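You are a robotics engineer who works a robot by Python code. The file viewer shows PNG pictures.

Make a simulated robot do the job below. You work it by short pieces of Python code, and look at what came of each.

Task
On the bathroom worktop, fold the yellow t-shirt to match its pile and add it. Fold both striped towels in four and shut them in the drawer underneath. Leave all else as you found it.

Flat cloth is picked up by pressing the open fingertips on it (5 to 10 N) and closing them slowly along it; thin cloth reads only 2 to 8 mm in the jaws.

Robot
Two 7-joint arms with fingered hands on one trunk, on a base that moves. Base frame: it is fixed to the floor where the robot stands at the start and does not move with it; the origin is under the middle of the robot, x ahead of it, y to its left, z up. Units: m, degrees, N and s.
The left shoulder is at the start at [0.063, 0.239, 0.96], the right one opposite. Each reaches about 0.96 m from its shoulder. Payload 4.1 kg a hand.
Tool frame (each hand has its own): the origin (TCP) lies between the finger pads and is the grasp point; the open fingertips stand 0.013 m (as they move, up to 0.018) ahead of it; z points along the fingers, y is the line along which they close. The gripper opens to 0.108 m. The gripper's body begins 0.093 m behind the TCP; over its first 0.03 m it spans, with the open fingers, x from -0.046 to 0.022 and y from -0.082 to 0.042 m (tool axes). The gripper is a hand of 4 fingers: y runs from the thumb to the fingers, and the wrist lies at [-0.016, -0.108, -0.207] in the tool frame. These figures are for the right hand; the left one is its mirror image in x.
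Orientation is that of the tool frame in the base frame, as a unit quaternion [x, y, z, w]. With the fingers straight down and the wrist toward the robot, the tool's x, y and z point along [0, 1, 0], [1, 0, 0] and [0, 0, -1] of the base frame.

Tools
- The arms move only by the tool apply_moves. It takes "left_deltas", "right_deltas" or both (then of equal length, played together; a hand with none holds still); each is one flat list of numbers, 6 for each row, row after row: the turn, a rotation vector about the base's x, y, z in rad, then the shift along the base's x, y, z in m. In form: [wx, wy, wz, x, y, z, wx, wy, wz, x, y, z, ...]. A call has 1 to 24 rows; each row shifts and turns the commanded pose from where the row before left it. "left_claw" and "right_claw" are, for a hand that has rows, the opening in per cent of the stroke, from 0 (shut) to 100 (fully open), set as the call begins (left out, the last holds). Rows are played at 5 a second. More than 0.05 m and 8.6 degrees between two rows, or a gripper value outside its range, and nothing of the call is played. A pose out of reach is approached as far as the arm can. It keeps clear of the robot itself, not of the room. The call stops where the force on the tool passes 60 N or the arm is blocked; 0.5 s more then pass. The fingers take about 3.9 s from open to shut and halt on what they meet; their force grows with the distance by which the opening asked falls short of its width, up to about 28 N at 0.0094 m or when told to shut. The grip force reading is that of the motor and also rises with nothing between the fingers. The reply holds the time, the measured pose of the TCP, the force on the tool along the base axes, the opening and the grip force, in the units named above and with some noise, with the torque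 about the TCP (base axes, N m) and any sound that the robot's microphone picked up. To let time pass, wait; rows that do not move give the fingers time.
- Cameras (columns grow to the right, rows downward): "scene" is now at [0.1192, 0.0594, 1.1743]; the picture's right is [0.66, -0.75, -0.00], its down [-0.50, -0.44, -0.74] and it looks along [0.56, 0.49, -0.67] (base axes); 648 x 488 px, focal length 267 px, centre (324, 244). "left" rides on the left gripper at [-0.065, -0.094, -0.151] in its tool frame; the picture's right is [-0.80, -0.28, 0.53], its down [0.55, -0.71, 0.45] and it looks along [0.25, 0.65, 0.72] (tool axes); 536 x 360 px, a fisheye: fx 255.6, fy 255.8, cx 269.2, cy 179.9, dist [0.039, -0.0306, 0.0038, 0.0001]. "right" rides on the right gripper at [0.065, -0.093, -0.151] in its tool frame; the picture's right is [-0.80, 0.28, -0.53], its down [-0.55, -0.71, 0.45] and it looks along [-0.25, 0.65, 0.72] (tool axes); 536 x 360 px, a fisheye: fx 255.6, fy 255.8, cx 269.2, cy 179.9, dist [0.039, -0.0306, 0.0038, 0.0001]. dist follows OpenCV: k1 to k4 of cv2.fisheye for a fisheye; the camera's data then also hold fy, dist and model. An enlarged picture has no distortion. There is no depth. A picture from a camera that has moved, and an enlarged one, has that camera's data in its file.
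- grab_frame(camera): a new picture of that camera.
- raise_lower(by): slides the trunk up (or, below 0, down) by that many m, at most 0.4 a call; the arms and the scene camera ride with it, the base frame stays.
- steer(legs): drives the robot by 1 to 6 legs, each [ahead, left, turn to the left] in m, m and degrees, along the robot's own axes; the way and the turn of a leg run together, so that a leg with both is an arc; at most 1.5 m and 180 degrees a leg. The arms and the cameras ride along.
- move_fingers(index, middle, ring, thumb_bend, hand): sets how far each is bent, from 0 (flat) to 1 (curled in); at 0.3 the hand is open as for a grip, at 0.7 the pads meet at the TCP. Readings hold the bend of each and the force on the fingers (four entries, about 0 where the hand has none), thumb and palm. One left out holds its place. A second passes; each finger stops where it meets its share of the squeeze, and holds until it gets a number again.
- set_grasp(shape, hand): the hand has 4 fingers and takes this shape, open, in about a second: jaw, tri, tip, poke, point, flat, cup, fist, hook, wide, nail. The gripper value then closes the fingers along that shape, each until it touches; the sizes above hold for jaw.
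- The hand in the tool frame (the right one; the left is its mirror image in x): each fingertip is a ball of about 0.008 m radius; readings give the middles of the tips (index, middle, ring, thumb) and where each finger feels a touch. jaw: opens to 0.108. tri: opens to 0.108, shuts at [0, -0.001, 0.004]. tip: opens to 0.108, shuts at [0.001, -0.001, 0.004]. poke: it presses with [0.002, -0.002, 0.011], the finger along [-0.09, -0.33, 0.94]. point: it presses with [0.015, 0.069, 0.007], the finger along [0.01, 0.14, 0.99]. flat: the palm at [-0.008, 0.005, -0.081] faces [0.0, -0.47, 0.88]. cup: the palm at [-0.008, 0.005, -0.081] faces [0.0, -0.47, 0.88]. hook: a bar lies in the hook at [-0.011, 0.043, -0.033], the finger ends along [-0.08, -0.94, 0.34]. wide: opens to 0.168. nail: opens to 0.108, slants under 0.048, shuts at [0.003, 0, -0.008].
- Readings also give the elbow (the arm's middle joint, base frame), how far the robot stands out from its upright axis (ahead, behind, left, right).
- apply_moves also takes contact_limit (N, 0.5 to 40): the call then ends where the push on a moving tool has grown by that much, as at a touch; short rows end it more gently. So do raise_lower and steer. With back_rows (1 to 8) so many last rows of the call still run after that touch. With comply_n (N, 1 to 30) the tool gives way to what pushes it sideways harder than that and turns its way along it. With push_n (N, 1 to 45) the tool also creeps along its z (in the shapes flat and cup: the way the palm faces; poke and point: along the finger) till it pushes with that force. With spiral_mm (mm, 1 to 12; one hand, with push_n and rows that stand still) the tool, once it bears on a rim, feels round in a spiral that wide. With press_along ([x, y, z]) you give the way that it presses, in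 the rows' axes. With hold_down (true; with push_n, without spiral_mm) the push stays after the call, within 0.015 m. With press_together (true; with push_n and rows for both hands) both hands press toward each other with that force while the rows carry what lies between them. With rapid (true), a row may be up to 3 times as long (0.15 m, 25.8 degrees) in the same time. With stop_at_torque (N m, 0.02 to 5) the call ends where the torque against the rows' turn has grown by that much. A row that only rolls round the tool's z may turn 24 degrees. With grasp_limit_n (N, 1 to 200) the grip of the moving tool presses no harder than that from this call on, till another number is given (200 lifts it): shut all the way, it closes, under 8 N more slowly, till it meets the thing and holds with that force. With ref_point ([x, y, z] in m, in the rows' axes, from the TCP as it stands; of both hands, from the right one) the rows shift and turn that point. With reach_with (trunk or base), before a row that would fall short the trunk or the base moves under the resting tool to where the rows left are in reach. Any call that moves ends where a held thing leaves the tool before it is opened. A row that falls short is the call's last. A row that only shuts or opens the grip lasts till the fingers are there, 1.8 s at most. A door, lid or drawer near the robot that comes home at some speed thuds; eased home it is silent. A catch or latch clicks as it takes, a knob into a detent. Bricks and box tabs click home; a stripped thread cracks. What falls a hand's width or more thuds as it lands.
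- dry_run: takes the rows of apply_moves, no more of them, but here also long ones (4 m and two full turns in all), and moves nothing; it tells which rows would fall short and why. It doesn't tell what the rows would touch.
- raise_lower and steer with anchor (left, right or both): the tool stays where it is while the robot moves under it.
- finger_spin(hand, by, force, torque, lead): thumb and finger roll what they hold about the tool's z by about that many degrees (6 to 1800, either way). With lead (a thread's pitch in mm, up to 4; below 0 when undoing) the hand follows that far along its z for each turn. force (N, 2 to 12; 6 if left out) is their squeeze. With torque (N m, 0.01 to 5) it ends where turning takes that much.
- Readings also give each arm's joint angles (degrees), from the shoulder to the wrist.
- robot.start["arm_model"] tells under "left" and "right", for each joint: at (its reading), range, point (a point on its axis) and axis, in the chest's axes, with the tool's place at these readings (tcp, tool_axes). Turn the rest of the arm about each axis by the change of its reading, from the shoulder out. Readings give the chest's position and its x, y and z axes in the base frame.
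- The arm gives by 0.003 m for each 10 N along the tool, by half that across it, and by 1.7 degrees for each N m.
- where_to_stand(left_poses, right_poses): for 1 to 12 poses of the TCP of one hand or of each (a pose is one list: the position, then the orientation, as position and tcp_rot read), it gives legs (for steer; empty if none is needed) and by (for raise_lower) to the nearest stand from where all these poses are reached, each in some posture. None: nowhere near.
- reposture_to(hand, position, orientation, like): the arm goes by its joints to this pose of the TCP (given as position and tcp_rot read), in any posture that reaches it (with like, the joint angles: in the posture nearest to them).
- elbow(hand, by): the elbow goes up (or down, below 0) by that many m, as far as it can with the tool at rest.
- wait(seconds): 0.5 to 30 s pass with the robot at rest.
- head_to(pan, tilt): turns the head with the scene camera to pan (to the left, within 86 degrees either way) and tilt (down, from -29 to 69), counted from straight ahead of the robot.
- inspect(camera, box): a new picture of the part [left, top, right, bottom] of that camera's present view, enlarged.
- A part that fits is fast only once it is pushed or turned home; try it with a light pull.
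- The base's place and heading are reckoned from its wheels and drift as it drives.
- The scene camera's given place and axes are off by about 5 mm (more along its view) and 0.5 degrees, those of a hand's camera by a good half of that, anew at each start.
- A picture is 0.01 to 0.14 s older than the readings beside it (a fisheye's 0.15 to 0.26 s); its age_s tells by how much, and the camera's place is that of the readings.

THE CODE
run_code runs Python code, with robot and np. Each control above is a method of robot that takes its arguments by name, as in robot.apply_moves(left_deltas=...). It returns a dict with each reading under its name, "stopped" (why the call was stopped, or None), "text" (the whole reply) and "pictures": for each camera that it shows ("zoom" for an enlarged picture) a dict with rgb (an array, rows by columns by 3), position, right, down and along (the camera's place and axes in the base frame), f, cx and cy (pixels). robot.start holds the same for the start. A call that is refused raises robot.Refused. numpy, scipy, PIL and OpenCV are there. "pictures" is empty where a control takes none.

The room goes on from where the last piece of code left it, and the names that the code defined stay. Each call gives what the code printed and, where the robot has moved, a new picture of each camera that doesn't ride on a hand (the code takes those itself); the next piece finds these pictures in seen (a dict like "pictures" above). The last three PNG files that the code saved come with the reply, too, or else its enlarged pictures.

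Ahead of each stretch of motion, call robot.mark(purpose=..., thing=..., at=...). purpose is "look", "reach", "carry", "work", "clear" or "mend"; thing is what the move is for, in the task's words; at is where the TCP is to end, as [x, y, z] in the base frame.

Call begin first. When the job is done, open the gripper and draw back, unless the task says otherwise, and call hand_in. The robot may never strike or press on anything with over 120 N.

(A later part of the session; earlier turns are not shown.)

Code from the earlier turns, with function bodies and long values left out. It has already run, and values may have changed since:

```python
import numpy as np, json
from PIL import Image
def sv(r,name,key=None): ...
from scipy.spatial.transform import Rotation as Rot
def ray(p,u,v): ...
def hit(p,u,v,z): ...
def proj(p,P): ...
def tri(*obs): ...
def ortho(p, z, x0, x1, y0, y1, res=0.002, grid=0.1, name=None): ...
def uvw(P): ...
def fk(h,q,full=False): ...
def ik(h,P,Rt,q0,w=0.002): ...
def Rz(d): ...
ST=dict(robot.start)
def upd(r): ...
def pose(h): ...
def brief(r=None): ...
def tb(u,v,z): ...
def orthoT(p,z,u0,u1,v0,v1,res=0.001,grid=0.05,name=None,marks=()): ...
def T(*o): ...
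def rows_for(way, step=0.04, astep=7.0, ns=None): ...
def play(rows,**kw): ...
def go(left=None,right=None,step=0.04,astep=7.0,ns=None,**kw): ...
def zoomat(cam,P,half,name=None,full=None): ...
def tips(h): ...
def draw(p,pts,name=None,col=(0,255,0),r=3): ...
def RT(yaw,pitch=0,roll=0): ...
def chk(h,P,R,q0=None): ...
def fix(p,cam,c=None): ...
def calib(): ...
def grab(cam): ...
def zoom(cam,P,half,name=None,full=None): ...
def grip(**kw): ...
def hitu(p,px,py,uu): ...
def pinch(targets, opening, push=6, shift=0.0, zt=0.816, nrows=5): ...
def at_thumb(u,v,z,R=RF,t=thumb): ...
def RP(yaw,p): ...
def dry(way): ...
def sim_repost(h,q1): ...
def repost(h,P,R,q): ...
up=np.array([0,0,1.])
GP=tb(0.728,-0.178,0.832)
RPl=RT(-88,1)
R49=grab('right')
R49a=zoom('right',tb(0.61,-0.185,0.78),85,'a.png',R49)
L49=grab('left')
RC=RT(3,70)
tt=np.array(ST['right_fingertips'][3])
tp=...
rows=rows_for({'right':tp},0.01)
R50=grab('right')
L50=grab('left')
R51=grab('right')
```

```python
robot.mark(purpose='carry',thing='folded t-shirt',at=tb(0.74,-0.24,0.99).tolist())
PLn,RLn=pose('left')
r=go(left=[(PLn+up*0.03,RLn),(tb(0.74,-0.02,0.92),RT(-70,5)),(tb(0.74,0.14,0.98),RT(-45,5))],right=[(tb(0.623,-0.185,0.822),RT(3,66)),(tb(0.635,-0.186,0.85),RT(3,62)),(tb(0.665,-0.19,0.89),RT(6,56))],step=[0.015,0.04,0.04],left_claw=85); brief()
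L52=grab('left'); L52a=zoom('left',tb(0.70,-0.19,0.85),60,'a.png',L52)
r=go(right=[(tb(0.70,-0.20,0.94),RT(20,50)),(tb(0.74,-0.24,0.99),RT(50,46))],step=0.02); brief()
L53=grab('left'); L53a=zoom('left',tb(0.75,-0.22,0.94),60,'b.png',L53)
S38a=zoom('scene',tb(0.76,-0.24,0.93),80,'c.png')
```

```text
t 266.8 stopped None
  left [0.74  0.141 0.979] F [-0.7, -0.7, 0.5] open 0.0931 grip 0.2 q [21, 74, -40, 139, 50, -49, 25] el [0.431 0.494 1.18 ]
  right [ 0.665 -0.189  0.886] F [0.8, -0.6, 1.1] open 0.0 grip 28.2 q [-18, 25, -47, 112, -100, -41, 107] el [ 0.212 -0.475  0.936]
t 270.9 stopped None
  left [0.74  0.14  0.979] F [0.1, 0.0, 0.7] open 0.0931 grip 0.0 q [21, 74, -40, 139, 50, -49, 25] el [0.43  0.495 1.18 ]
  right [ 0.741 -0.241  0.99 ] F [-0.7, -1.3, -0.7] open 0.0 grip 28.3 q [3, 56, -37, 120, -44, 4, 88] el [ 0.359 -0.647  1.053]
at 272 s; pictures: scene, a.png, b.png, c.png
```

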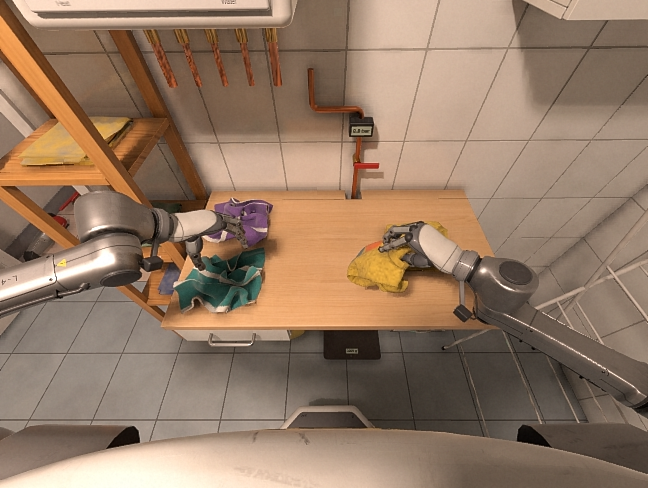

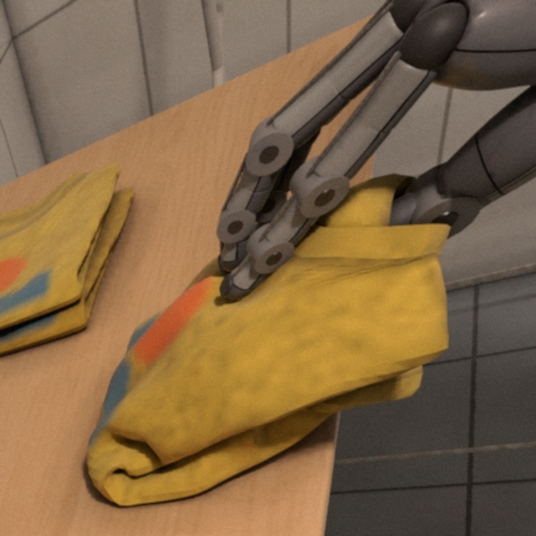

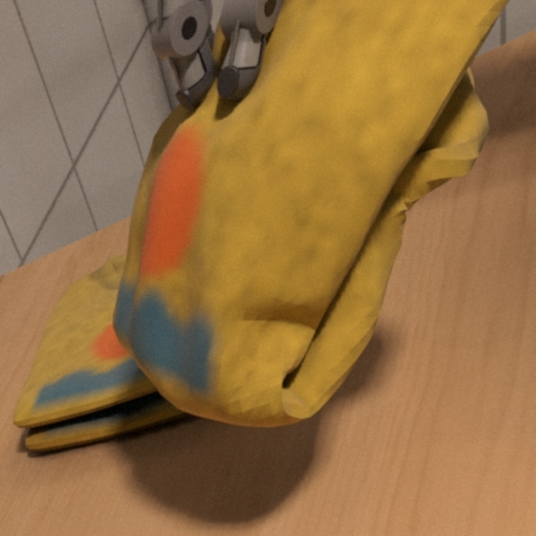

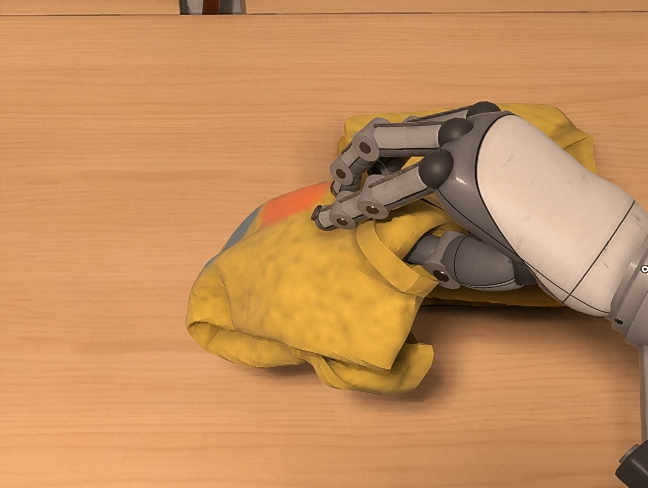

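```python
robot.mark(purpose='carry',thing='folded t-shirt, onto its pile',at=tb(0.885,-0.405,0.856).tolist())
r=upd(robot.steer(legs=[[0.07,0,0]])); brief(); print(r['robot x, y, heading'])
wayP=[(tb(0.86,-0.31,0.995),RT(72,42)),(tb(0.885,-0.345,0.985),RT(90,40)),(tb(0.885,-0.37,0.92),RT(90,42)),(tb(0.885,-0.405,0.858),RT(90,48))]
q=None
for P,R in wayP: q=chk('right',P,R,q)
rows=rows_for({'right':wayP},0.03); print(robot.dry_run(right_deltas=rows['right'].ravel().tolist())['text'])
```

```text
t 273.4 stopped None
  left [0.807 0.139 0.98 ] F [0.1, 0.4, 0.7] open 0.0931 grip 0.0 q [21, 74, -40, 139, 50, -49, 25] el [0.498 0.494 1.181]
  right [ 0.808 -0.242  0.991] F [2.9, -0.4, -0.2] open 0.0 grip 27.9 q [2, 56, -37, 120, -44, 4, 88] el [ 0.426 -0.647  1.053]
[0.329, 0.0494, 25.7]
right [ 0.86  -0.31   0.995] q [18, 61, -37, 97, -33, 43, 84] err 0.0 0.0 elbow [ 0.503 -0.661  1.098] wrist [ 0.808 -0.523  1.076]
right [ 0.885 -0.345  0.985] q [32, 57, -44, 74, -32, 71, 78] err 0.0 0.0 elbow [ 0.577 -0.635  1.112] wrist [ 0.901 -0.561  1.074]
right [ 0.885 -0.37   0.92 ] q [30, 53, -46, 62, -30, 78, 68] err 0.0 0.0 elbow [ 0.578 -0.615  1.083] wrist [ 0.901 -0.589  1.001]
right [ 0.885 -0.405  0.858] q [32, 44, -49, 38, -26, 93, 56] err 0.0 0.0 elbow [ 0.601 -0.571  1.052] wrist [ 0.901 -0.631  0.916]
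every row is in reach
right fingertips at the last pose, as now bent (base frame): [[0.961, 0.019, 0.858], [0.981, 0.032, 0.86], [1.0, 0.027, 0.855], [0.976, 0.012, 0.845]]
at 274 s; pictures: scene
```

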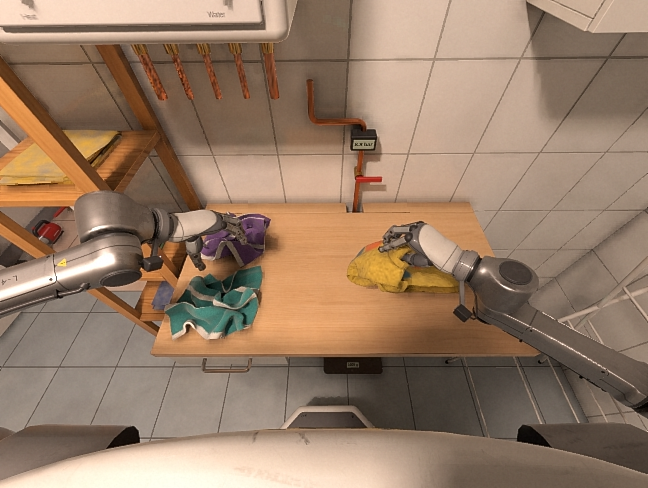

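```python
r=go(right=wayP[:2],step=0.025,astep=6); brief()
S39=grab('scene'); S39a=zoom('scene',tb(0.88,-0.34,0.89),70,'a.png')
L54=grab('left'); L54a=zoom('left',tb(0.88,-0.32,0.89),50,'b.png',L54)
R54=grab('right'); Image.fromarray(R54['rgb']).save('c.png')
```

```text
t 275.9 stopped None
  left [0.808 0.139 0.979] F [0.4, 0.2, 0.0] open 0.0931 grip 0.1 q [21, 74, -40, 140, 50, -49, 25] el [0.498 0.495 1.181]
  right [ 0.886 -0.346  0.985] F [-0.9, -1.0, -0.6] open 0.0 grip 28.3 q [31, 58, -44, 75, -31, 71, 77] el [ 0.573 -0.636  1.116]
at 277 s; pictures: scene, a.png, b.png, c.png
```

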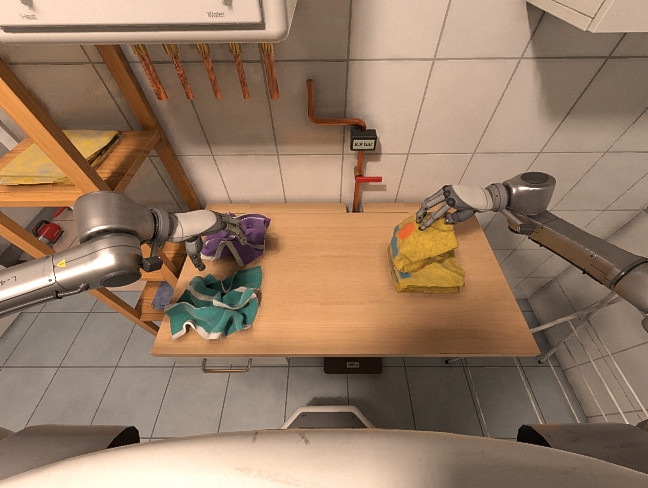

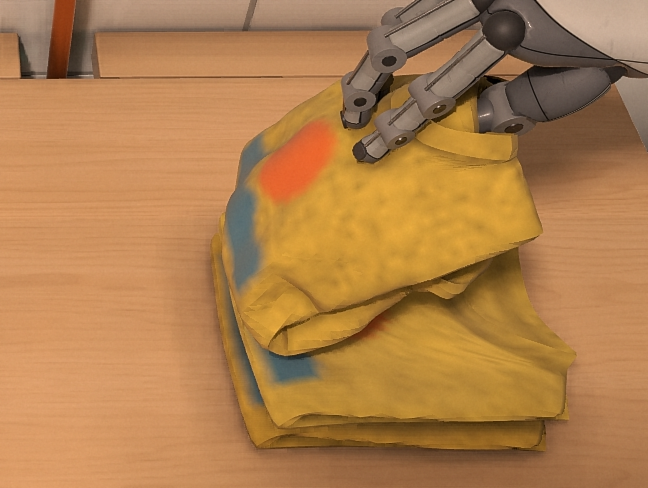

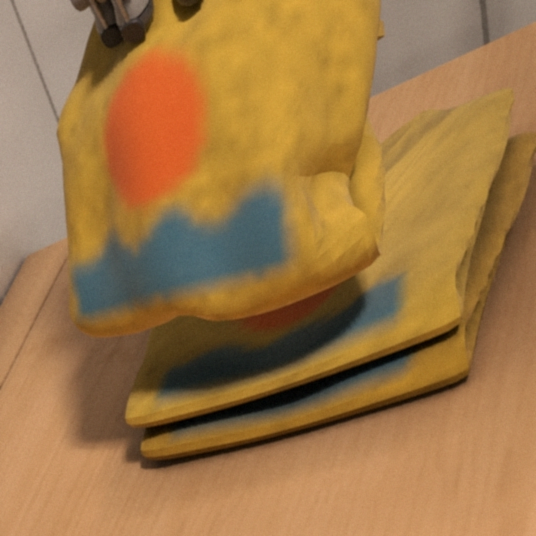

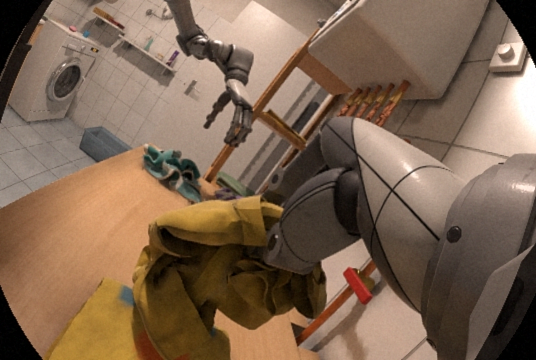

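```python
print('held near corner',T((S39a,275,350),(L54a,378,256)),'blue near',T((S39a,242,292),(L54a,288,262)),'blue far',T((S39a,250,145),(L54a,78,275)),'sun',T((S39a,297,162),(L54a,156,128)))
print('pile near-left top',T((S39a,276,428),(L54a,462,320)),'bottom',T((S39a,259,447),(L54a,468,378)),'far-left top',T((S39a,222,217),(L54a,126,420)),'neck',T((S39a,576,355),(L54a,425,111)))
print('held far corner',[uvw(hit(L54a,85,333,z)) for z in(0.87,0.88,0.89,0.9)])
print('held shoulder',[uvw(hit(S39a,542,235,z)) for z in(0.95,0.96,0.97,0.98)])
```

```text
held near corner (array([ 0.82 , -0.302,  0.87 ]), [0.0008, 0.0008]) blue near (array([ 0.848, -0.283,  0.89 ]), [0.0002, 0.0002]) blue far (array([ 0.943, -0.299,  0.912]), [0.0017, 0.0017]) sun (array([ 0.893, -0.309,  0.952]), [0.0003, 0.0003])
pile near-left top (array([ 0.795, -0.308,  0.825]), [0.0, 0.0]) bottom (array([ 0.795, -0.303,  0.8  ]), [0.0004, 0.0004]) far-left top (array([ 0.95 , -0.299,  0.832]), [0.0016, 0.0016]) neck (array([ 0.841, -0.498,  0.831]), [0.0005, 0.0005])
held far corner [array([ 0.971, -0.33 ,  0.87 ]), array([ 0.959, -0.31 ,  0.88 ]), array([ 0.948, -0.29 ,  0.89 ]), array([ 0.937, -0.271,  0.9  ])]
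held shoulder [array([ 0.843, -0.431,  0.95 ]), array([ 0.835, -0.425,  0.96 ]), array([ 0.828, -0.419,  0.97 ]), array([ 0.82 , -0.412,  0.98 ])]
at 277 s; pictures: none, as the robot has not moved
```

```python
wayP=[(tb(0.877,-0.35,0.95),RT(90,41)),(tb(0.877,-0.382,0.925),RT(90,45)),(tb(0.877,-0.403,0.895),RT(90,50)),(tb(0.877,-0.411,0.868),RT(90,55))]
rows=rows_for({'right':wayP},0.012); print(robot.dry_run(right_deltas=rows['right'].ravel().tolist())['text'])
r=play(rows); brief()
S40=grab('scene'); S40a=zoom('scene',tb(0.88,-0.39,0.85),62,'a.png')
L55=grab('left'); L55a=zoom('left',tb(0.88,-0.36,0.85),42,'b.png',L55)
R55=grab('right'); Image.fromarray(R55['rgb']).save('c.png')
```

```text
every row is in reach
right fingertips at the last pose, as now bent (base frame): [[0.956, 0.011, 0.869], [0.975, 0.023, 0.871], [0.995, 0.018, 0.865], [0.97, 0.005, 0.855]]
t 280.4 stopped None
  left [0.808 0.139 0.979] F [0.5, 0.3, 0.1] open 0.0931 grip 0.1 q [21, 74, -40, 140, 50, -49, 25] el [0.498 0.494 1.181]
  right [ 0.878 -0.411  0.868] F [-0.8, -0.8, 2.3] open 0.0 grip 28.1 q [31, 43, -48, 35, -22, 99, 54] el [ 0.599 -0.564  1.046]
at 281 s; pictures: scene, a.png, b.png, c.png
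```

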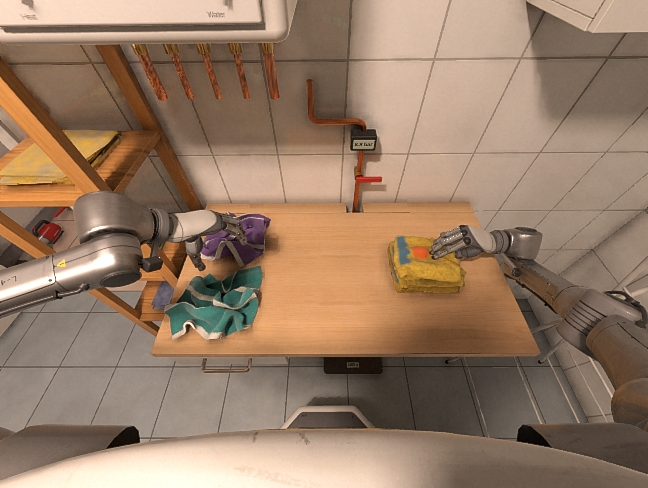

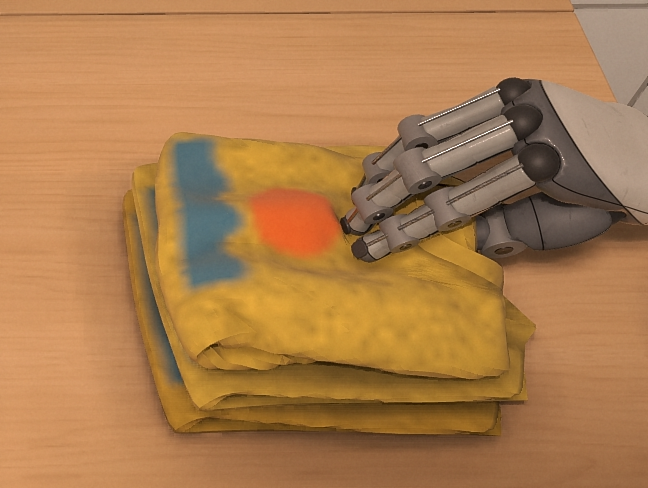

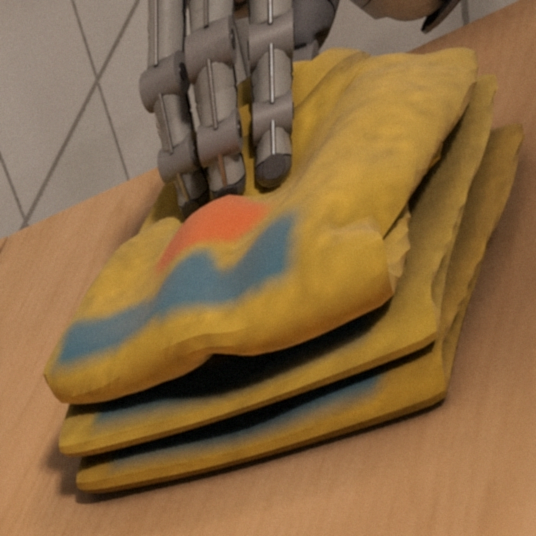

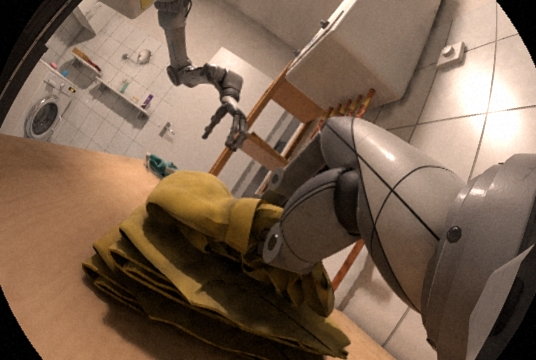

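```python
print('near-left',T((S40a,203,365),(L55a,392,297)),'far-left',T((S40a,174,134),(L55a,45,375)),'shoulder',T((S40a,507,376),(L55a,478,55)))
print('pile near-left',T((S40a,201,409),(L55a,437,340)),'far-left',T((S40a,135,168),(L55a,59,446)),'near right',T((S40a,524,392),(L55a,497,85)))
print([uvw(t) for t in tips('right')])
```

```text
near-left (array([ 0.808, -0.309,  0.847]), [0.0008, 0.0008]) far-left (array([ 0.953, -0.316,  0.861]), [0.0001, 0.0001]) shoulder (array([ 0.801, -0.463,  0.849]), [0.0007, 0.0007])
pile near-left (array([ 0.796, -0.311,  0.822]), [0.0005, 0.0005]) far-left (array([ 0.949, -0.298,  0.834]), [0.0007, 0.0007]) near right (array([ 0.8  , -0.48 ,  0.828]), [0.0018, 0.0018])
[array([ 0.867, -0.404,  0.869]), array([ 0.887, -0.401,  0.871]), array([ 0.906, -0.413,  0.864]), array([ 0.878, -0.416,  0.855])]
at 281 s; pictures: none, as the robot has not moved
```

```python
robot.mark(purpose='clear',thing='folded t-shirt',at=tb(0.85,-0.52,0.93).tolist())
P,R=pose('right')
r=go(right=(P+R[:,1]*0.013,R),ns=[7],right_claw=40); brief(); print([uvw(t) for t in tips('right')])
tt=np.array(ST['right_fingertips'][3])
w=[at_thumb(0.876,-0.455,0.848,RT(82,55),tt),at_thumb(0.874,-0.505,0.848,RT(70,53),tt),(tb(0.84,-0.51,0.92),RT(60,40))]
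rows=rows_for({'right':w},[0.01,0.012,0.03]); print(robot.dry_run(right_deltas=rows['right'].ravel().tolist())['text'])
r=play(rows); brief()
S41=grab('scene'); S41a=zoom('scene',tb(0.88,-0.39,0.85),58,'a.png')
L56=grab('left'); L56a=zoom('left',tb(0.88,-0.37,0.84),42,'b.png',L56)
R56=grab('right'); R56a=zoom('right',tb(0.88,-0.41,0.84),110,'c.png',R56)
```

```text
t 282.4 stopped None
  left [0.808 0.139 0.979] F [0.2, 0.4, -0.2] open 0.0931 grip 0.1 q [21, 74, -40, 139, 50, -49, 25] el [0.498 0.494 1.181]
  right [ 0.877 -0.403  0.879] F [0.5, -1.1, 4.1] open 0.045 grip 0.1 q [30, 44, -47, 41, -22, 96, 56] el [ 0.59  -0.574  1.048]
[array([ 0.867, -0.383,  0.902]), array([ 0.887, -0.382,  0.901]), array([ 0.904, -0.385,  0.903]), array([ 0.88 , -0.419,  0.852])]
every row is in reach
right fingertips at the last pose, as now bent (base frame): [[0.971, -0.07, 0.935], [0.99, -0.071, 0.935], [1.008, -0.075, 0.938], [0.98, -0.119, 0.896]]
t 285.4 stopped None
  left [0.808 0.139 0.979] F [0.1, -0.5, 0.7] open 0.0931 grip 0.0 q [21, 74, -40, 139, 50, -49, 25] el [0.498 0.494 1.18 ]
  right [ 0.84  -0.51   0.919] F [1.0, -1.3, -0.3] open 0.045 grip 0.1 q [2, 66, -27, 80, -20, 56, 66] el [ 0.424 -0.682  1.109]
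at 285 s; pictures: scene, a.png, b.png, c.png
```

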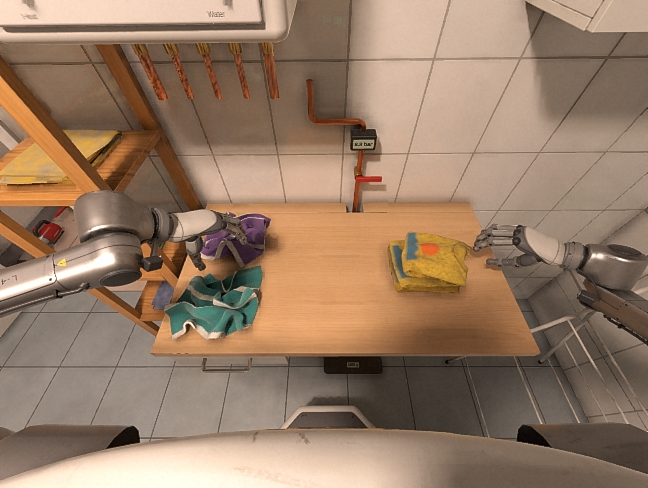

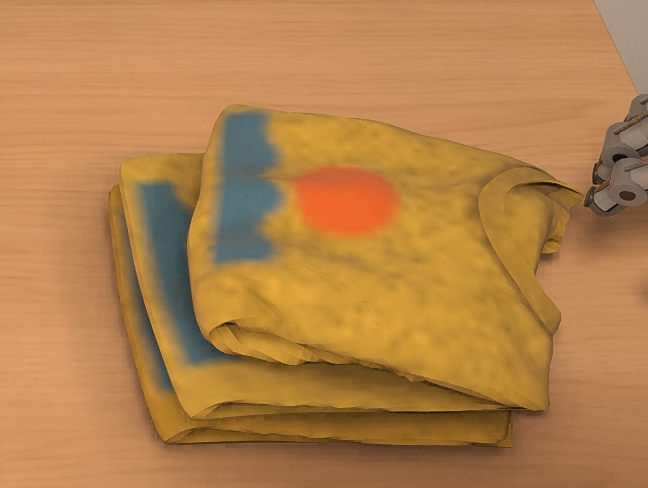

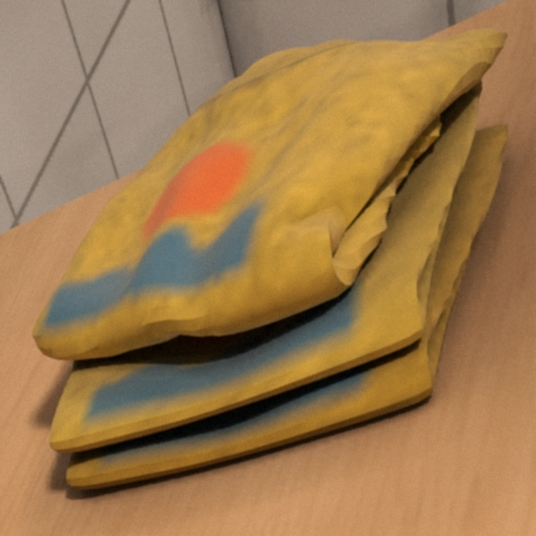

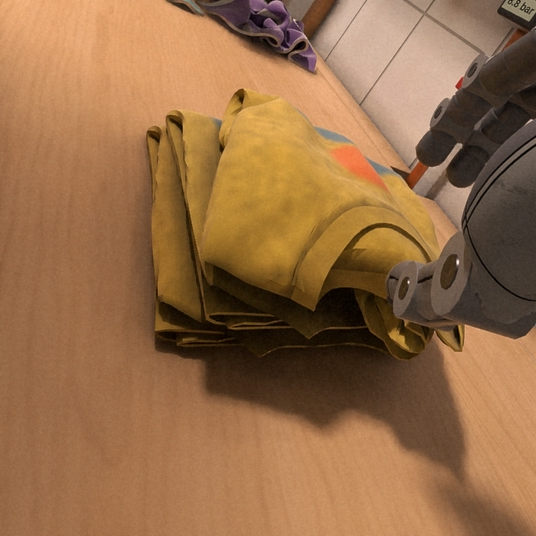

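```python
print('near-left',T((S41a,213,330),(L56a,345,262),(R56a,240,92)),'far-left',T((S41a,226,106),(L56a,33,337)),'shoulder near',T((S41a,547,410),(L56a,507,35),(R56a,206,272)))
print('neck near',T((S41a,557,332),(R56a,313,310)),'neck far',T((S41a,585,193),(R56a,464,345)),'sun',T((S41a,346,200),(L56a,200,187),(R56a,358,166)))
print('front neckline',T((S41a,494,215),(R56a,385,225)))
print('pile near-left',T((S41a,193,419),(L56a,421,338)),'far-left',T((S41a,123,160),(L56a,50,442)))
orthoT(S41a,0.85,0.76,1.0,-0.55,-0.26,res=0.0005,grid=0.02,name='a.png');
```

```text
near-left (array([ 0.823, -0.317,  0.862]), [0.0007, 0.0046, 0.0039]) far-left (array([ 0.968, -0.353,  0.858]), [0.0, 0.0]) shoulder near (array([ 0.789, -0.475,  0.844]), [0.001, 0.0011, 0.0013])
neck near (array([ 0.833, -0.494,  0.846]), [0.002, 0.002]) neck far (array([ 0.905, -0.525,  0.862]), [0.0004, 0.0004]) sun (array([ 0.89 , -0.393,  0.876]), [0.001, 0.0008, 0.0006])
front neckline (array([ 0.876, -0.461,  0.879]), [0.0022, 0.0022])
pile near-left (array([ 0.797, -0.312,  0.821]), [0.0002, 0.0002]) far-left (array([ 0.951, -0.299,  0.834]), [0.0002, 0.0002])
at 285 s; pictures: a.png
```

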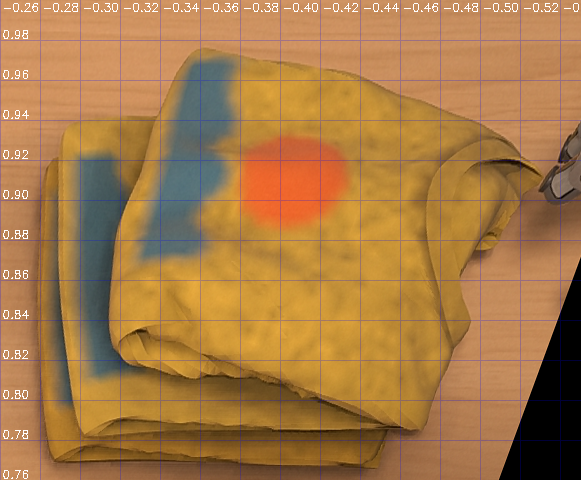

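```python
C0=tb(0.875,-0.405,0.869)
robot.mark(purpose='mend',thing='folded t-shirt, square it on the pile',at=tb(0.873,-0.38,0.869).tolist())
chk('right',C0,RT(77,1))
rows=rows_for({'right':[(tb(0.865,-0.44,0.935),RT(72,15)),(C0+up*0.035,RT(77,1)),(C0,RT(77,1))]},[0.03,0.03,0.012]); print(robot.dry_run(right_deltas=rows['right'].ravel().tolist())['text'])
r=play(rows,right_claw=65); brief()
r=go(right=(tb(0.874,-0.392,0.869),RT(85,1)),ns=[4]); brief()
S42=grab('scene'); S42a=zoom('scene',tb(0.88,-0.39,0.85),58,'a.png')
L57=grab('left'); L57a=zoom('left',tb(0.88,-0.37,0.84),42,'b.png',L57)
```

```text
right [ 0.875 -0.405  0.869] q [35, 64, -53, 82, -68, 54, 106] err 0.0 0.0 elbow [ 0.574 -0.657  1.151] wrist [ 0.866 -0.518  1.074]
every row is in reach
right fingertips at the last pose, as now bent (base frame): [[0.949, 0.041, 0.866], [0.968, 0.044, 0.865], [0.985, 0.049, 0.869], [0.974, -0.015, 0.866]]
t 287.7 stopped None
  left [0.808 0.139 0.979] F [0.5, 0.1, -0.5] open 0.0931 grip 0.0 q [21, 74, -40, 140, 50, -49, 25] el [0.498 0.494 1.181]
  right [ 0.875 -0.404  0.869] F [-0.3, -0.3, 2.9] open 0.0692 grip 0.1 q [40, 67, -62, 83, -61, 49, 103] el [ 0.582 -0.66   1.179]
t 289.3 stopped None
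  left [0.808 0.139 0.979] F [0.2, 0.4, -0.8] open 0.0931 grip 0.1 q [21, 74, -40, 140, 50, -49, 25] el [0.498 0.494 1.181]
  right [ 0.875 -0.393  0.869] F [0.9, -2.7, 0.2] open 0.0697 grip 0.1 q [42, 65, -63, 81, -61, 54, 98] el [ 0.595 -0.651  1.174]
at 289 s; pictures: scene, a.png, b.png
```

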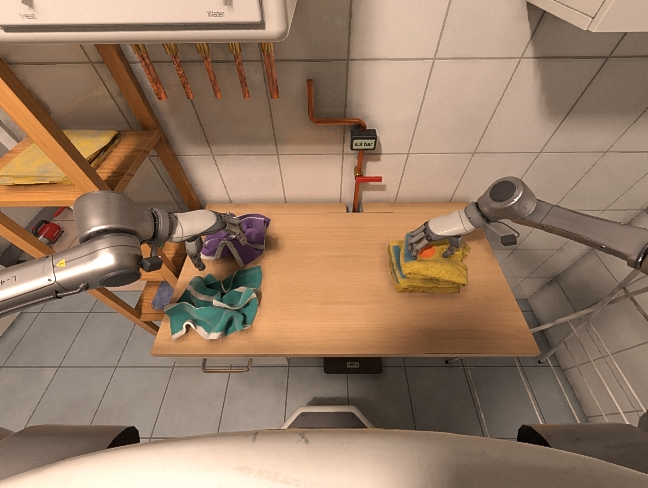

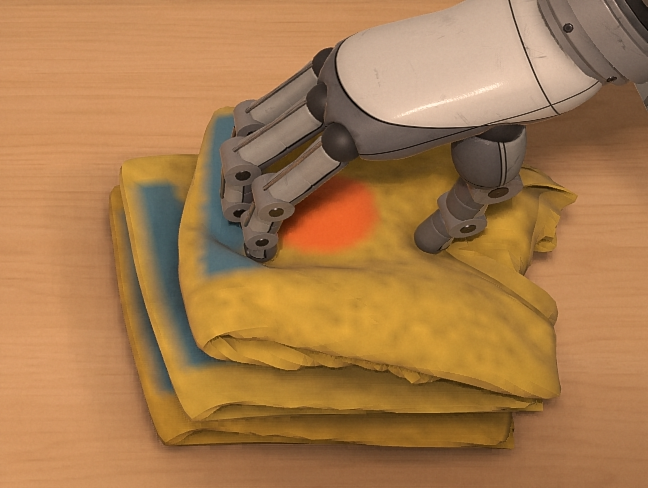

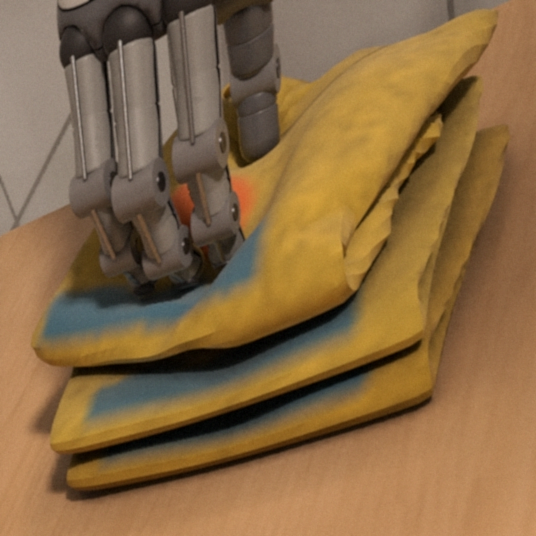

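```python
r=go(right=[(tb(0.874,-0.392,0.863),RT(85,1)),(tb(0.872,-0.373,0.863),RT(98,1))],ns=[2,6]); brief()
S43=grab('scene'); S43a=zoom('scene',tb(0.88,-0.39,0.85),58,'a.png')
L58=grab('left'); L58a=zoom('left',tb(0.88,-0.37,0.84),42,'b.png',L58)
```

```text
t 291.4 stopped None
  left [0.808 0.139 0.979] F [0.3, 0.5, -0.5] open 0.0931 grip 0.1 q [21, 74, -40, 140, 50, -49, 25] el [0.498 0.494 1.181]
  right [ 0.871 -0.373  0.863] F [0.2, -1.7, 1.5] open 0.0715 grip 0.0 q [44, 61, -64, 77, -61, 62, 88] el [ 0.618 -0.632  1.164]
at 292 s; pictures: scene, a.png, b.png
```

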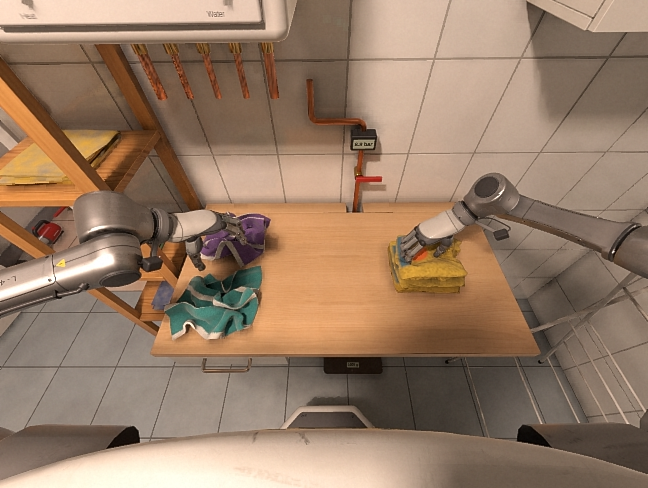

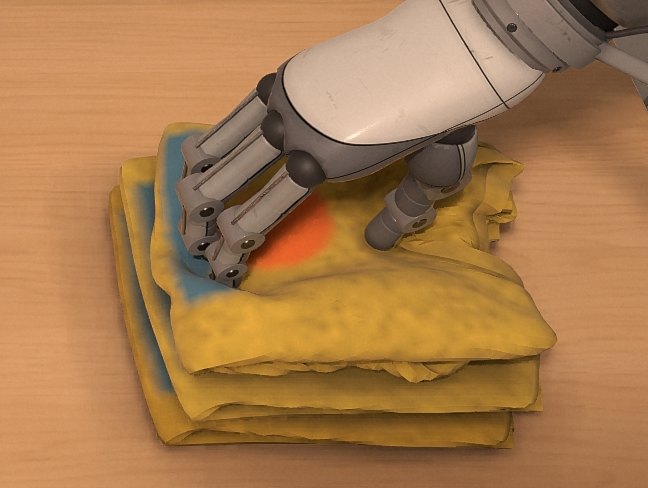

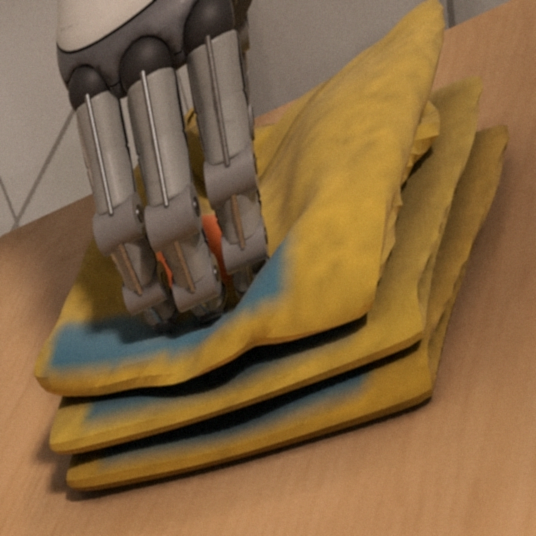

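```python
robot.mark(purpose='clear',thing='folded t-shirt',at=tb(0.80,-0.48,0.96).tolist())
P,R=pose('right')
r=go(right=[(P+up*0.04,R),(tb(0.80,-0.48,0.96),RT(55,15))],step=[0.015,0.035]); brief()
S44=grab('scene'); S44a=zoom('scene',tb(0.88,-0.39,0.85),58,'a.png')
L59=grab('left'); L59a=zoom('left',tb(0.88,-0.37,0.84),42,'b.png',L59)
R59=grab('right'); R59a=zoom('right',tb(0.88,-0.39,0.84),100,'c.png',R59)
```

```text
t 294.3 stopped None
  left [0.808 0.14  0.979] F [-0.5, -0.2, 0.2] open 0.0931 grip 0.0 q [21, 74, -40, 139, 50, -49, 25] el [0.498 0.494 1.18 ]
  right [ 0.8   -0.479  0.96 ] F [-0.4, -0.8, -2.1] open 0.0694 grip 0.0 q [7, 90, -40, 106, -33, 29, 92] el [ 0.43  -0.721  1.261]
at 294 s; pictures: scene, a.png, b.png, c.png
```

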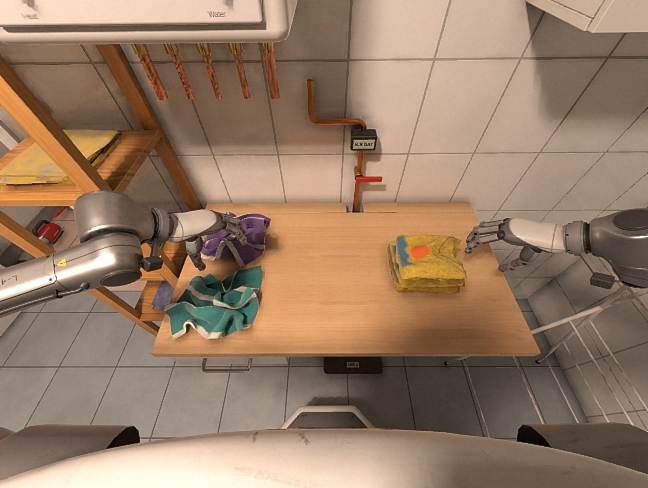

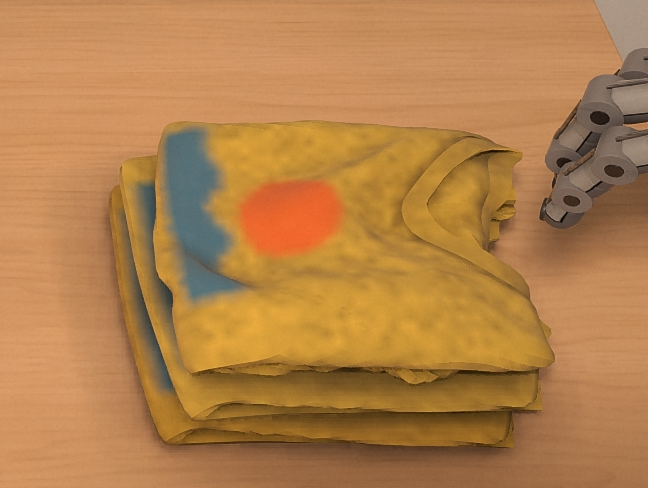

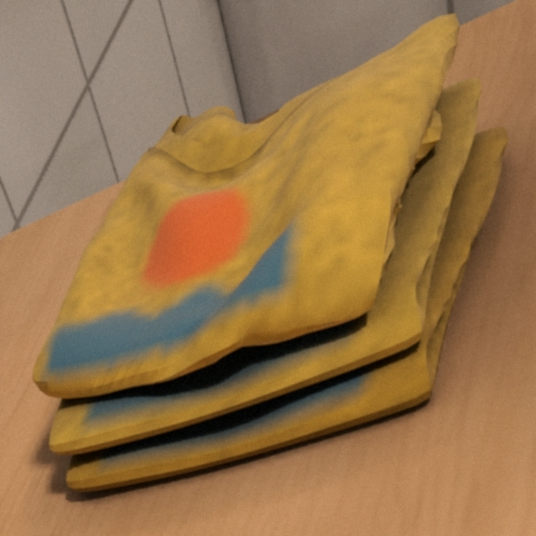

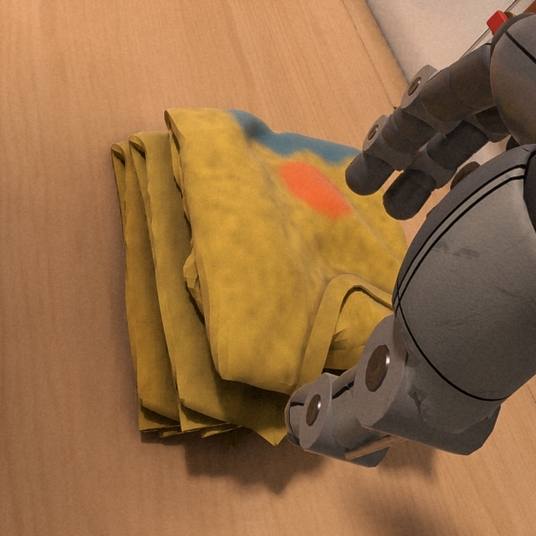

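```python
print('near-left',T((S44a,187,372),(L59a,367,316),(R59a,165,110)),'far-left',T((S44a,166,124),(L59a,33,378)),'shoulder near',T((S44a,554,362),(L59a,457,17),(R59a,222,378)))
print('far right',T((S44a,522,153),(L59a,182,116)),'sun',T((S44a,291,218),(L59a,196,238),(R59a,315,190)),'neckline',T((S44a,428,206),(R59a,349,288)))
print('hem corner near',T((S44a,425,383),(L59a,441,135),(R59a,184,270)))
orthoT(S44a,0.852,0.76,1.0,-0.55,-0.26,res=0.0005,grid=0.02,name='a.png');
```

```text
near-left (array([ 0.811, -0.303,  0.845]), [0.0023, 0.002, 0.0016]) far-left (array([ 0.956, -0.318,  0.858]), [0.0003, 0.0003]) shoulder near (array([ 0.804, -0.473,  0.862]), [0.0014, 0.001, 0.0014])
far right (array([ 0.928, -0.498,  0.866]), [0.0001, 0.0001]) sun (array([ 0.887, -0.367,  0.867]), [0.0007, 0.001, 0.0004]) neckline (array([ 0.887, -0.435,  0.87 ]), [0.0031, 0.0031])
hem corner near (array([ 0.802, -0.415,  0.848]), [0.0032, 0.0024, 0.002])
at 294 s; pictures: a.png
```

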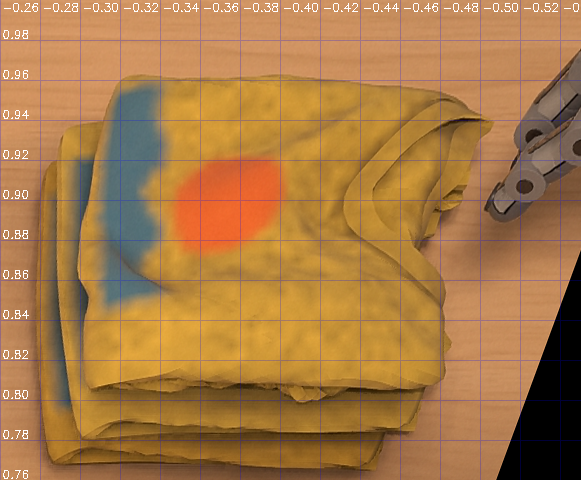

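```python
palm=np.array([-0.008,0.005,-0.081])
RFl=RT(84,28)
def at_palm(u,v,z,R=RFl): return (tb(u,v,z)-R@palm,R)
print(RFl@np.array([0,-0.47,0.88]))
robot.mark(purpose='work',thing='folded t-shirt, pat it flat',at=at_palm(0.835,-0.455,0.852)[0].tolist())
r=upd(robot.set_grasp(shape='flat',hand='right')); print(r['right_fingertips'])
n=np.array([0,-0.47,0.88]); print([(round(float((np.array(t)-palm)@n),3)) for t in r['right_fingertips']])
w=[at_palm(0.832,-0.455,0.92),at_palm(0.832,-0.455,0.88)]
rows=rows_for({'right':w+[at_palm(0.832,-0.455,0.85),at_palm(0.905,-0.455,0.85)]},0.04); print(robot.dry_run(right_deltas=rows['right'].ravel().tolist())['text'])
```

```text
[ 6.20717368e-04 -1.74317689e-03 -9.97645516e-01]
[[0.012, 0.1018, -0.0242], [-0.0113, 0.108, -0.0156], [-0.0341, 0.1, -0.021], [0.0133, 0.052, -0.0289]]
[0.004, 0.009, 0.008, 0.024]
every row is in reach
right fingertips at the last pose, as now bent (base frame): [[0.956, 0.079, 0.845], [0.975, 0.096, 0.84], [1.0, 0.096, 0.843], [0.97, 0.035, 0.825]]
at 295 s; pictures: scene
```

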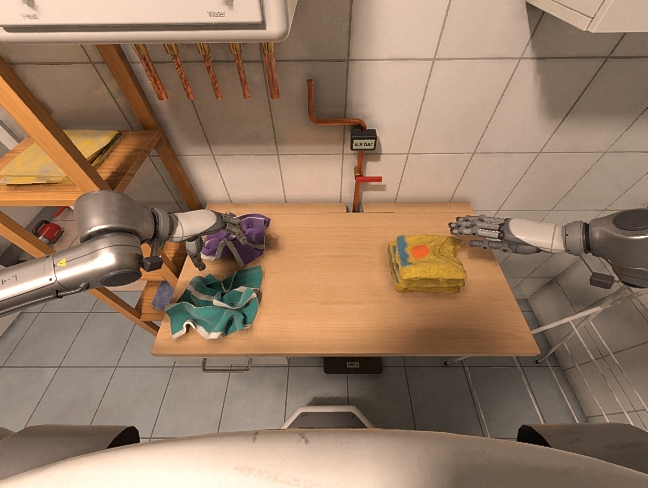

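```python
r=go(right=at_palm(0.836,-0.45,0.925),step=0.035); brief(); print(r['right_fingertips'],r['right_bend'])
print([(round(float((np.array(t)-palm)@n),3)) for t in r['right_fingertips']]); print([uvw(t) for t in tips('right')])
L60a=zoom('left',tb(0.85,-0.40,0.88),45,'a.png'); S45a=zoom('scene',tb(0.86,-0.42,0.88),62,'b.png')
```

```text
t 296.7 stopped None
  left [0.809 0.139 0.979] F [-1.4, 0.9, 0.6] open 0.0931 grip 0.0 q [21, 74, -40, 140, 50, -49, 25] el [0.498 0.494 1.181]
  right [ 0.831 -0.416  0.85 ] F [0.7, -0.9, 0.4] open 0.1037 grip 0.0 q [21, 62, -49, 74, -34, 63, 66] el [ 0.517 -0.659  1.106]
[[0.0131, 0.1041, -0.0257], [-0.0114, 0.1141, -0.0205], [-0.0353, 0.1055, -0.0261], [0.014, 0.0541, -0.0296]] [0.0, 0.0, 0.0, 0.3]
[0.002, 0.002, 0.001, 0.022]
[array([ 0.827, -0.335,  0.923]), array([ 0.853, -0.327,  0.923]), array([ 0.875, -0.339,  0.924]), array([ 0.821, -0.381,  0.902])]
at 297 s; pictures: scene, a.png, b.png
```

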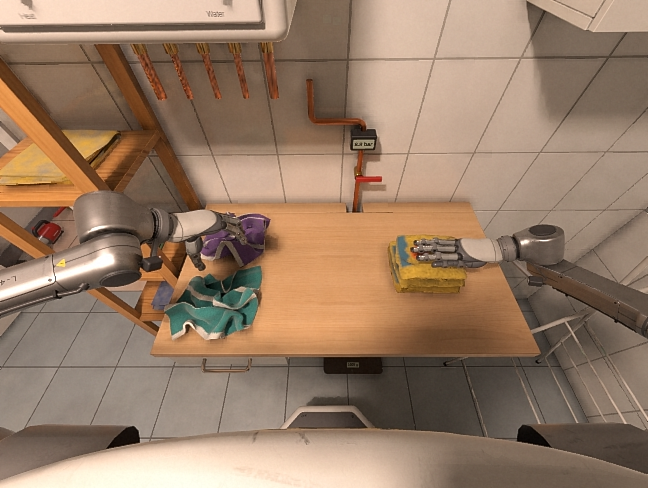

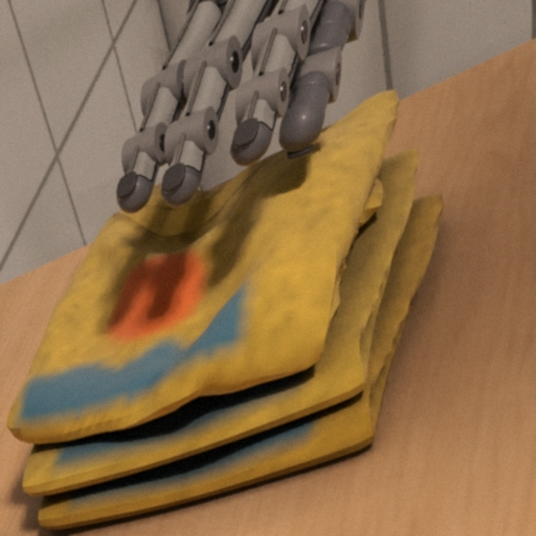

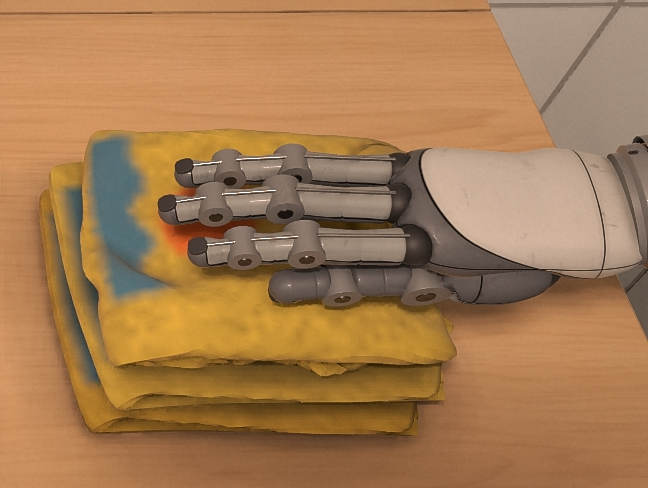

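```python
vax=tb(0,1,0)
RFl2=Rot.from_rotvec(vax*np.radians(17)).as_matrix()@RT(86,26)
th_tip=np.array([0.014,0.0541,-0.0296])
def pat(u):
    return [at_thumb(u,-0.365,0.885,RFl2,th_tip),at_thumb(u,-0.365,0.858,RFl2,th_tip)]
rows=rows_for({'right':pat(0.826)+pat(0.882)},0.04); print(robot.dry_run(right_deltas=rows['right'].ravel().tolist())['text'])
r=go(right=pat(0.826),step=[0.02,0.01]); brief()
r=upd(robot.apply_moves(right_deltas=[0,0,0,0,0,-0.002]*4,contact_limit=10)); brief(); print([uvw(t) for t in tips('right')])
L61a=zoom('left',tb(0.87,-0.38,0.85),42,'a.png')
```

```text
every row is in reach
right fingertips at the last pose, as now bent (base frame): [[0.941, 0.098, 0.875], [0.959, 0.116, 0.867], [0.984, 0.116, 0.862], [0.953, 0.052, 0.859]]
t 298.4 stopped None
  left [0.808 0.139 0.979] F [-1.2, 1.3, 0.4] open 0.0931 grip 0.1 q [21, 74, -40, 140, 50, -49, 25] el [0.498 0.494 1.181]
  right [ 0.822 -0.402  0.808] F [-1.2, -1.2, 1.1] open 0.1037 grip 0.0 q [29, 56, -60, 61, -36, 72, 77] el [ 0.566 -0.626  1.091]
t 299.9 stopped None
  left [0.808 0.14  0.979] F [-1.3, 1.3, 0.4] open 0.0931 grip 0.0 q [21, 74, -40, 139, 50, -49, 25] el [0.498 0.494 1.18 ]
  right [ 0.822 -0.402  0.802] F [-1.0, -2.7, 8.0] open 0.1037 grip 0.0 q [29, 55, -60, 59, -35, 72, 76] el [ 0.568 -0.622  1.087]
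[array([ 0.835, -0.319,  0.87 ]), array([ 0.859, -0.309,  0.863]), array([ 0.881, -0.321,  0.857]), array([ 0.826, -0.365,  0.858])]
at 300 s; pictures: scene, a.png
```

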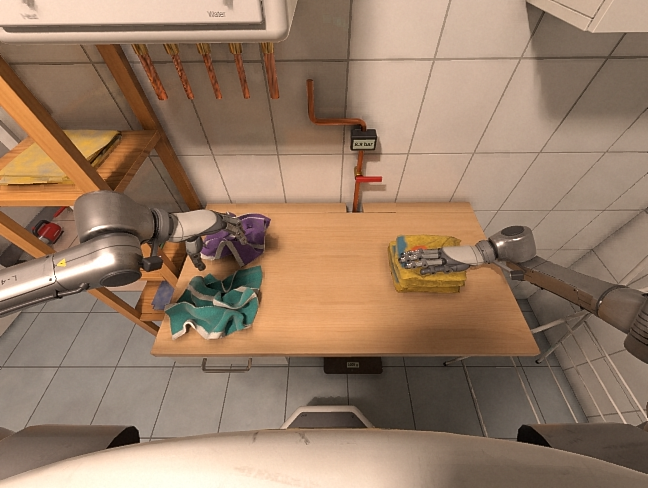

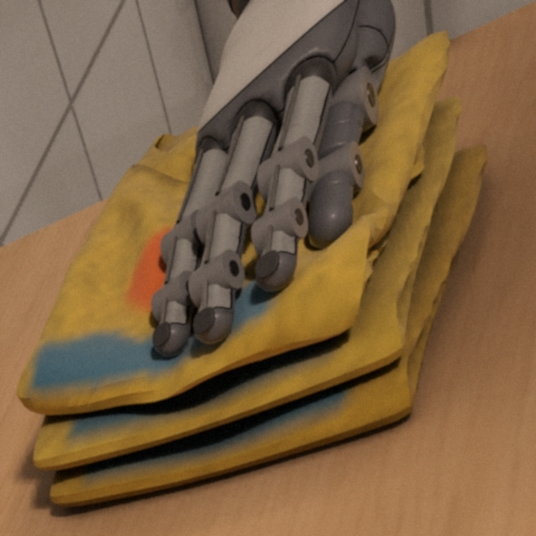

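```python
r=go(right=[pat(0.826)[0]]+pat(0.887),step=[0.015,0.025,0.01]); brief()
r=upd(robot.apply_moves(right_deltas=[0,0,0,0,0,-0.002]*3,contact_limit=10)); brief()
robot.mark(purpose='clear',thing='folded t-shirt',at=tb(0.78,-0.25,0.98).tolist())
r=go(right=[at_thumb(0.887,-0.365,0.90,RFl2,th_tip),(tb(0.80,-0.30,0.96),RT(62,14))],step=[0.018,0.04]); brief()
r=upd(robot.set_grasp(shape='jaw',hand='right'))
Pq=tb(0.80,-0.18,0.98); q1=chk('right',Pq,RT(45,8),[20,40,-25,120,45,-70,0]); sim_repost('right',q1)
S46=grab('scene'); S46a=zoom('scene',tb(0.88,-0.39,0.85),58,'a.png')
L62=grab('left'); L62a=zoom('left',tb(0.88,-0.37,0.84),42,'b.png',L62)
```

```text
t 302.3 stopped None
  left [0.808 0.139 0.979] F [-0.8, 0.0, 0.2] open 0.0931 grip 0.0 q [21, 74, -40, 140, 50, -49, 25] el [0.498 0.495 1.181]
  right [ 0.883 -0.401  0.805] F [0.1, -2.5, 4.5] open 0.1037 grip 0.0 q [38, 48, -63, 43, -34, 80, 75] el [ 0.622 -0.579  1.083]
t 303.4 stopped None
  left [0.808 0.139 0.979] F [-0.8, 0.0, 0.2] open 0.0931 grip 0.1 q [21, 74, -40, 139, 50, -49, 25] el [0.498 0.494 1.18 ]
  right [ 0.884 -0.402  0.801] F [0.6, -2.2, 8.8] open 0.1037 grip 0.0 q [38, 47, -63, 41, -34, 80, 74] el [ 0.624 -0.575  1.08 ]
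t 305.5 stopped None
  left [0.808 0.14  0.979] F [0.3, 0.5, 1.1] open 0.0931 grip 0.0 q [21, 74, -40, 139, 50, -49, 25] el [0.498 0.494 1.18 ]
  right [ 0.799 -0.299  0.956] F [0.7, -1.6, -1.9] open 0.1037 grip 0.0 q [44, 80, -71, 115, -73, 18, 139] el [ 0.548 -0.691  1.248]
right [ 0.8  -0.18  0.98] q [20, 29, -35, 140, 30, -87, 19] err 0.0 0.0 elbow [ 0.545 -0.5    0.965] wrist [ 0.715 -0.288  1.17 ]
   [ 0.797 -0.302  0.957] elbow [ 0.549 -0.693  1.245] wrist [ 0.739 -0.445  1.133]
   [ 0.836 -0.208  1.037] elbow [ 0.568 -0.675  1.194] wrist [ 0.739 -0.394  1.142]
   [ 0.878 -0.177  1.099] elbow [ 0.579 -0.65   1.142] wrist [ 0.738 -0.356  1.153]
   [ 0.91  -0.183  1.111] elbow [ 0.581 -0.62   1.092] wrist [ 0.735 -0.329  1.162]
   [ 0.912 -0.194  1.077] elbow [ 0.576 -0.584  1.044] wrist [ 0.731 -0.311  1.167]
   [ 0.873 -0.192  1.023] elbow [ 0.564 -0.544  1.001] wrist [ 0.725 -0.298  1.17 ]
   [ 0.8  -0.18  0.98] elbow [ 0.545 -0.5    0.965] wrist [ 0.715 -0.288  1.17 ]
at 306 s; pictures: scene, a.png, b.png
```

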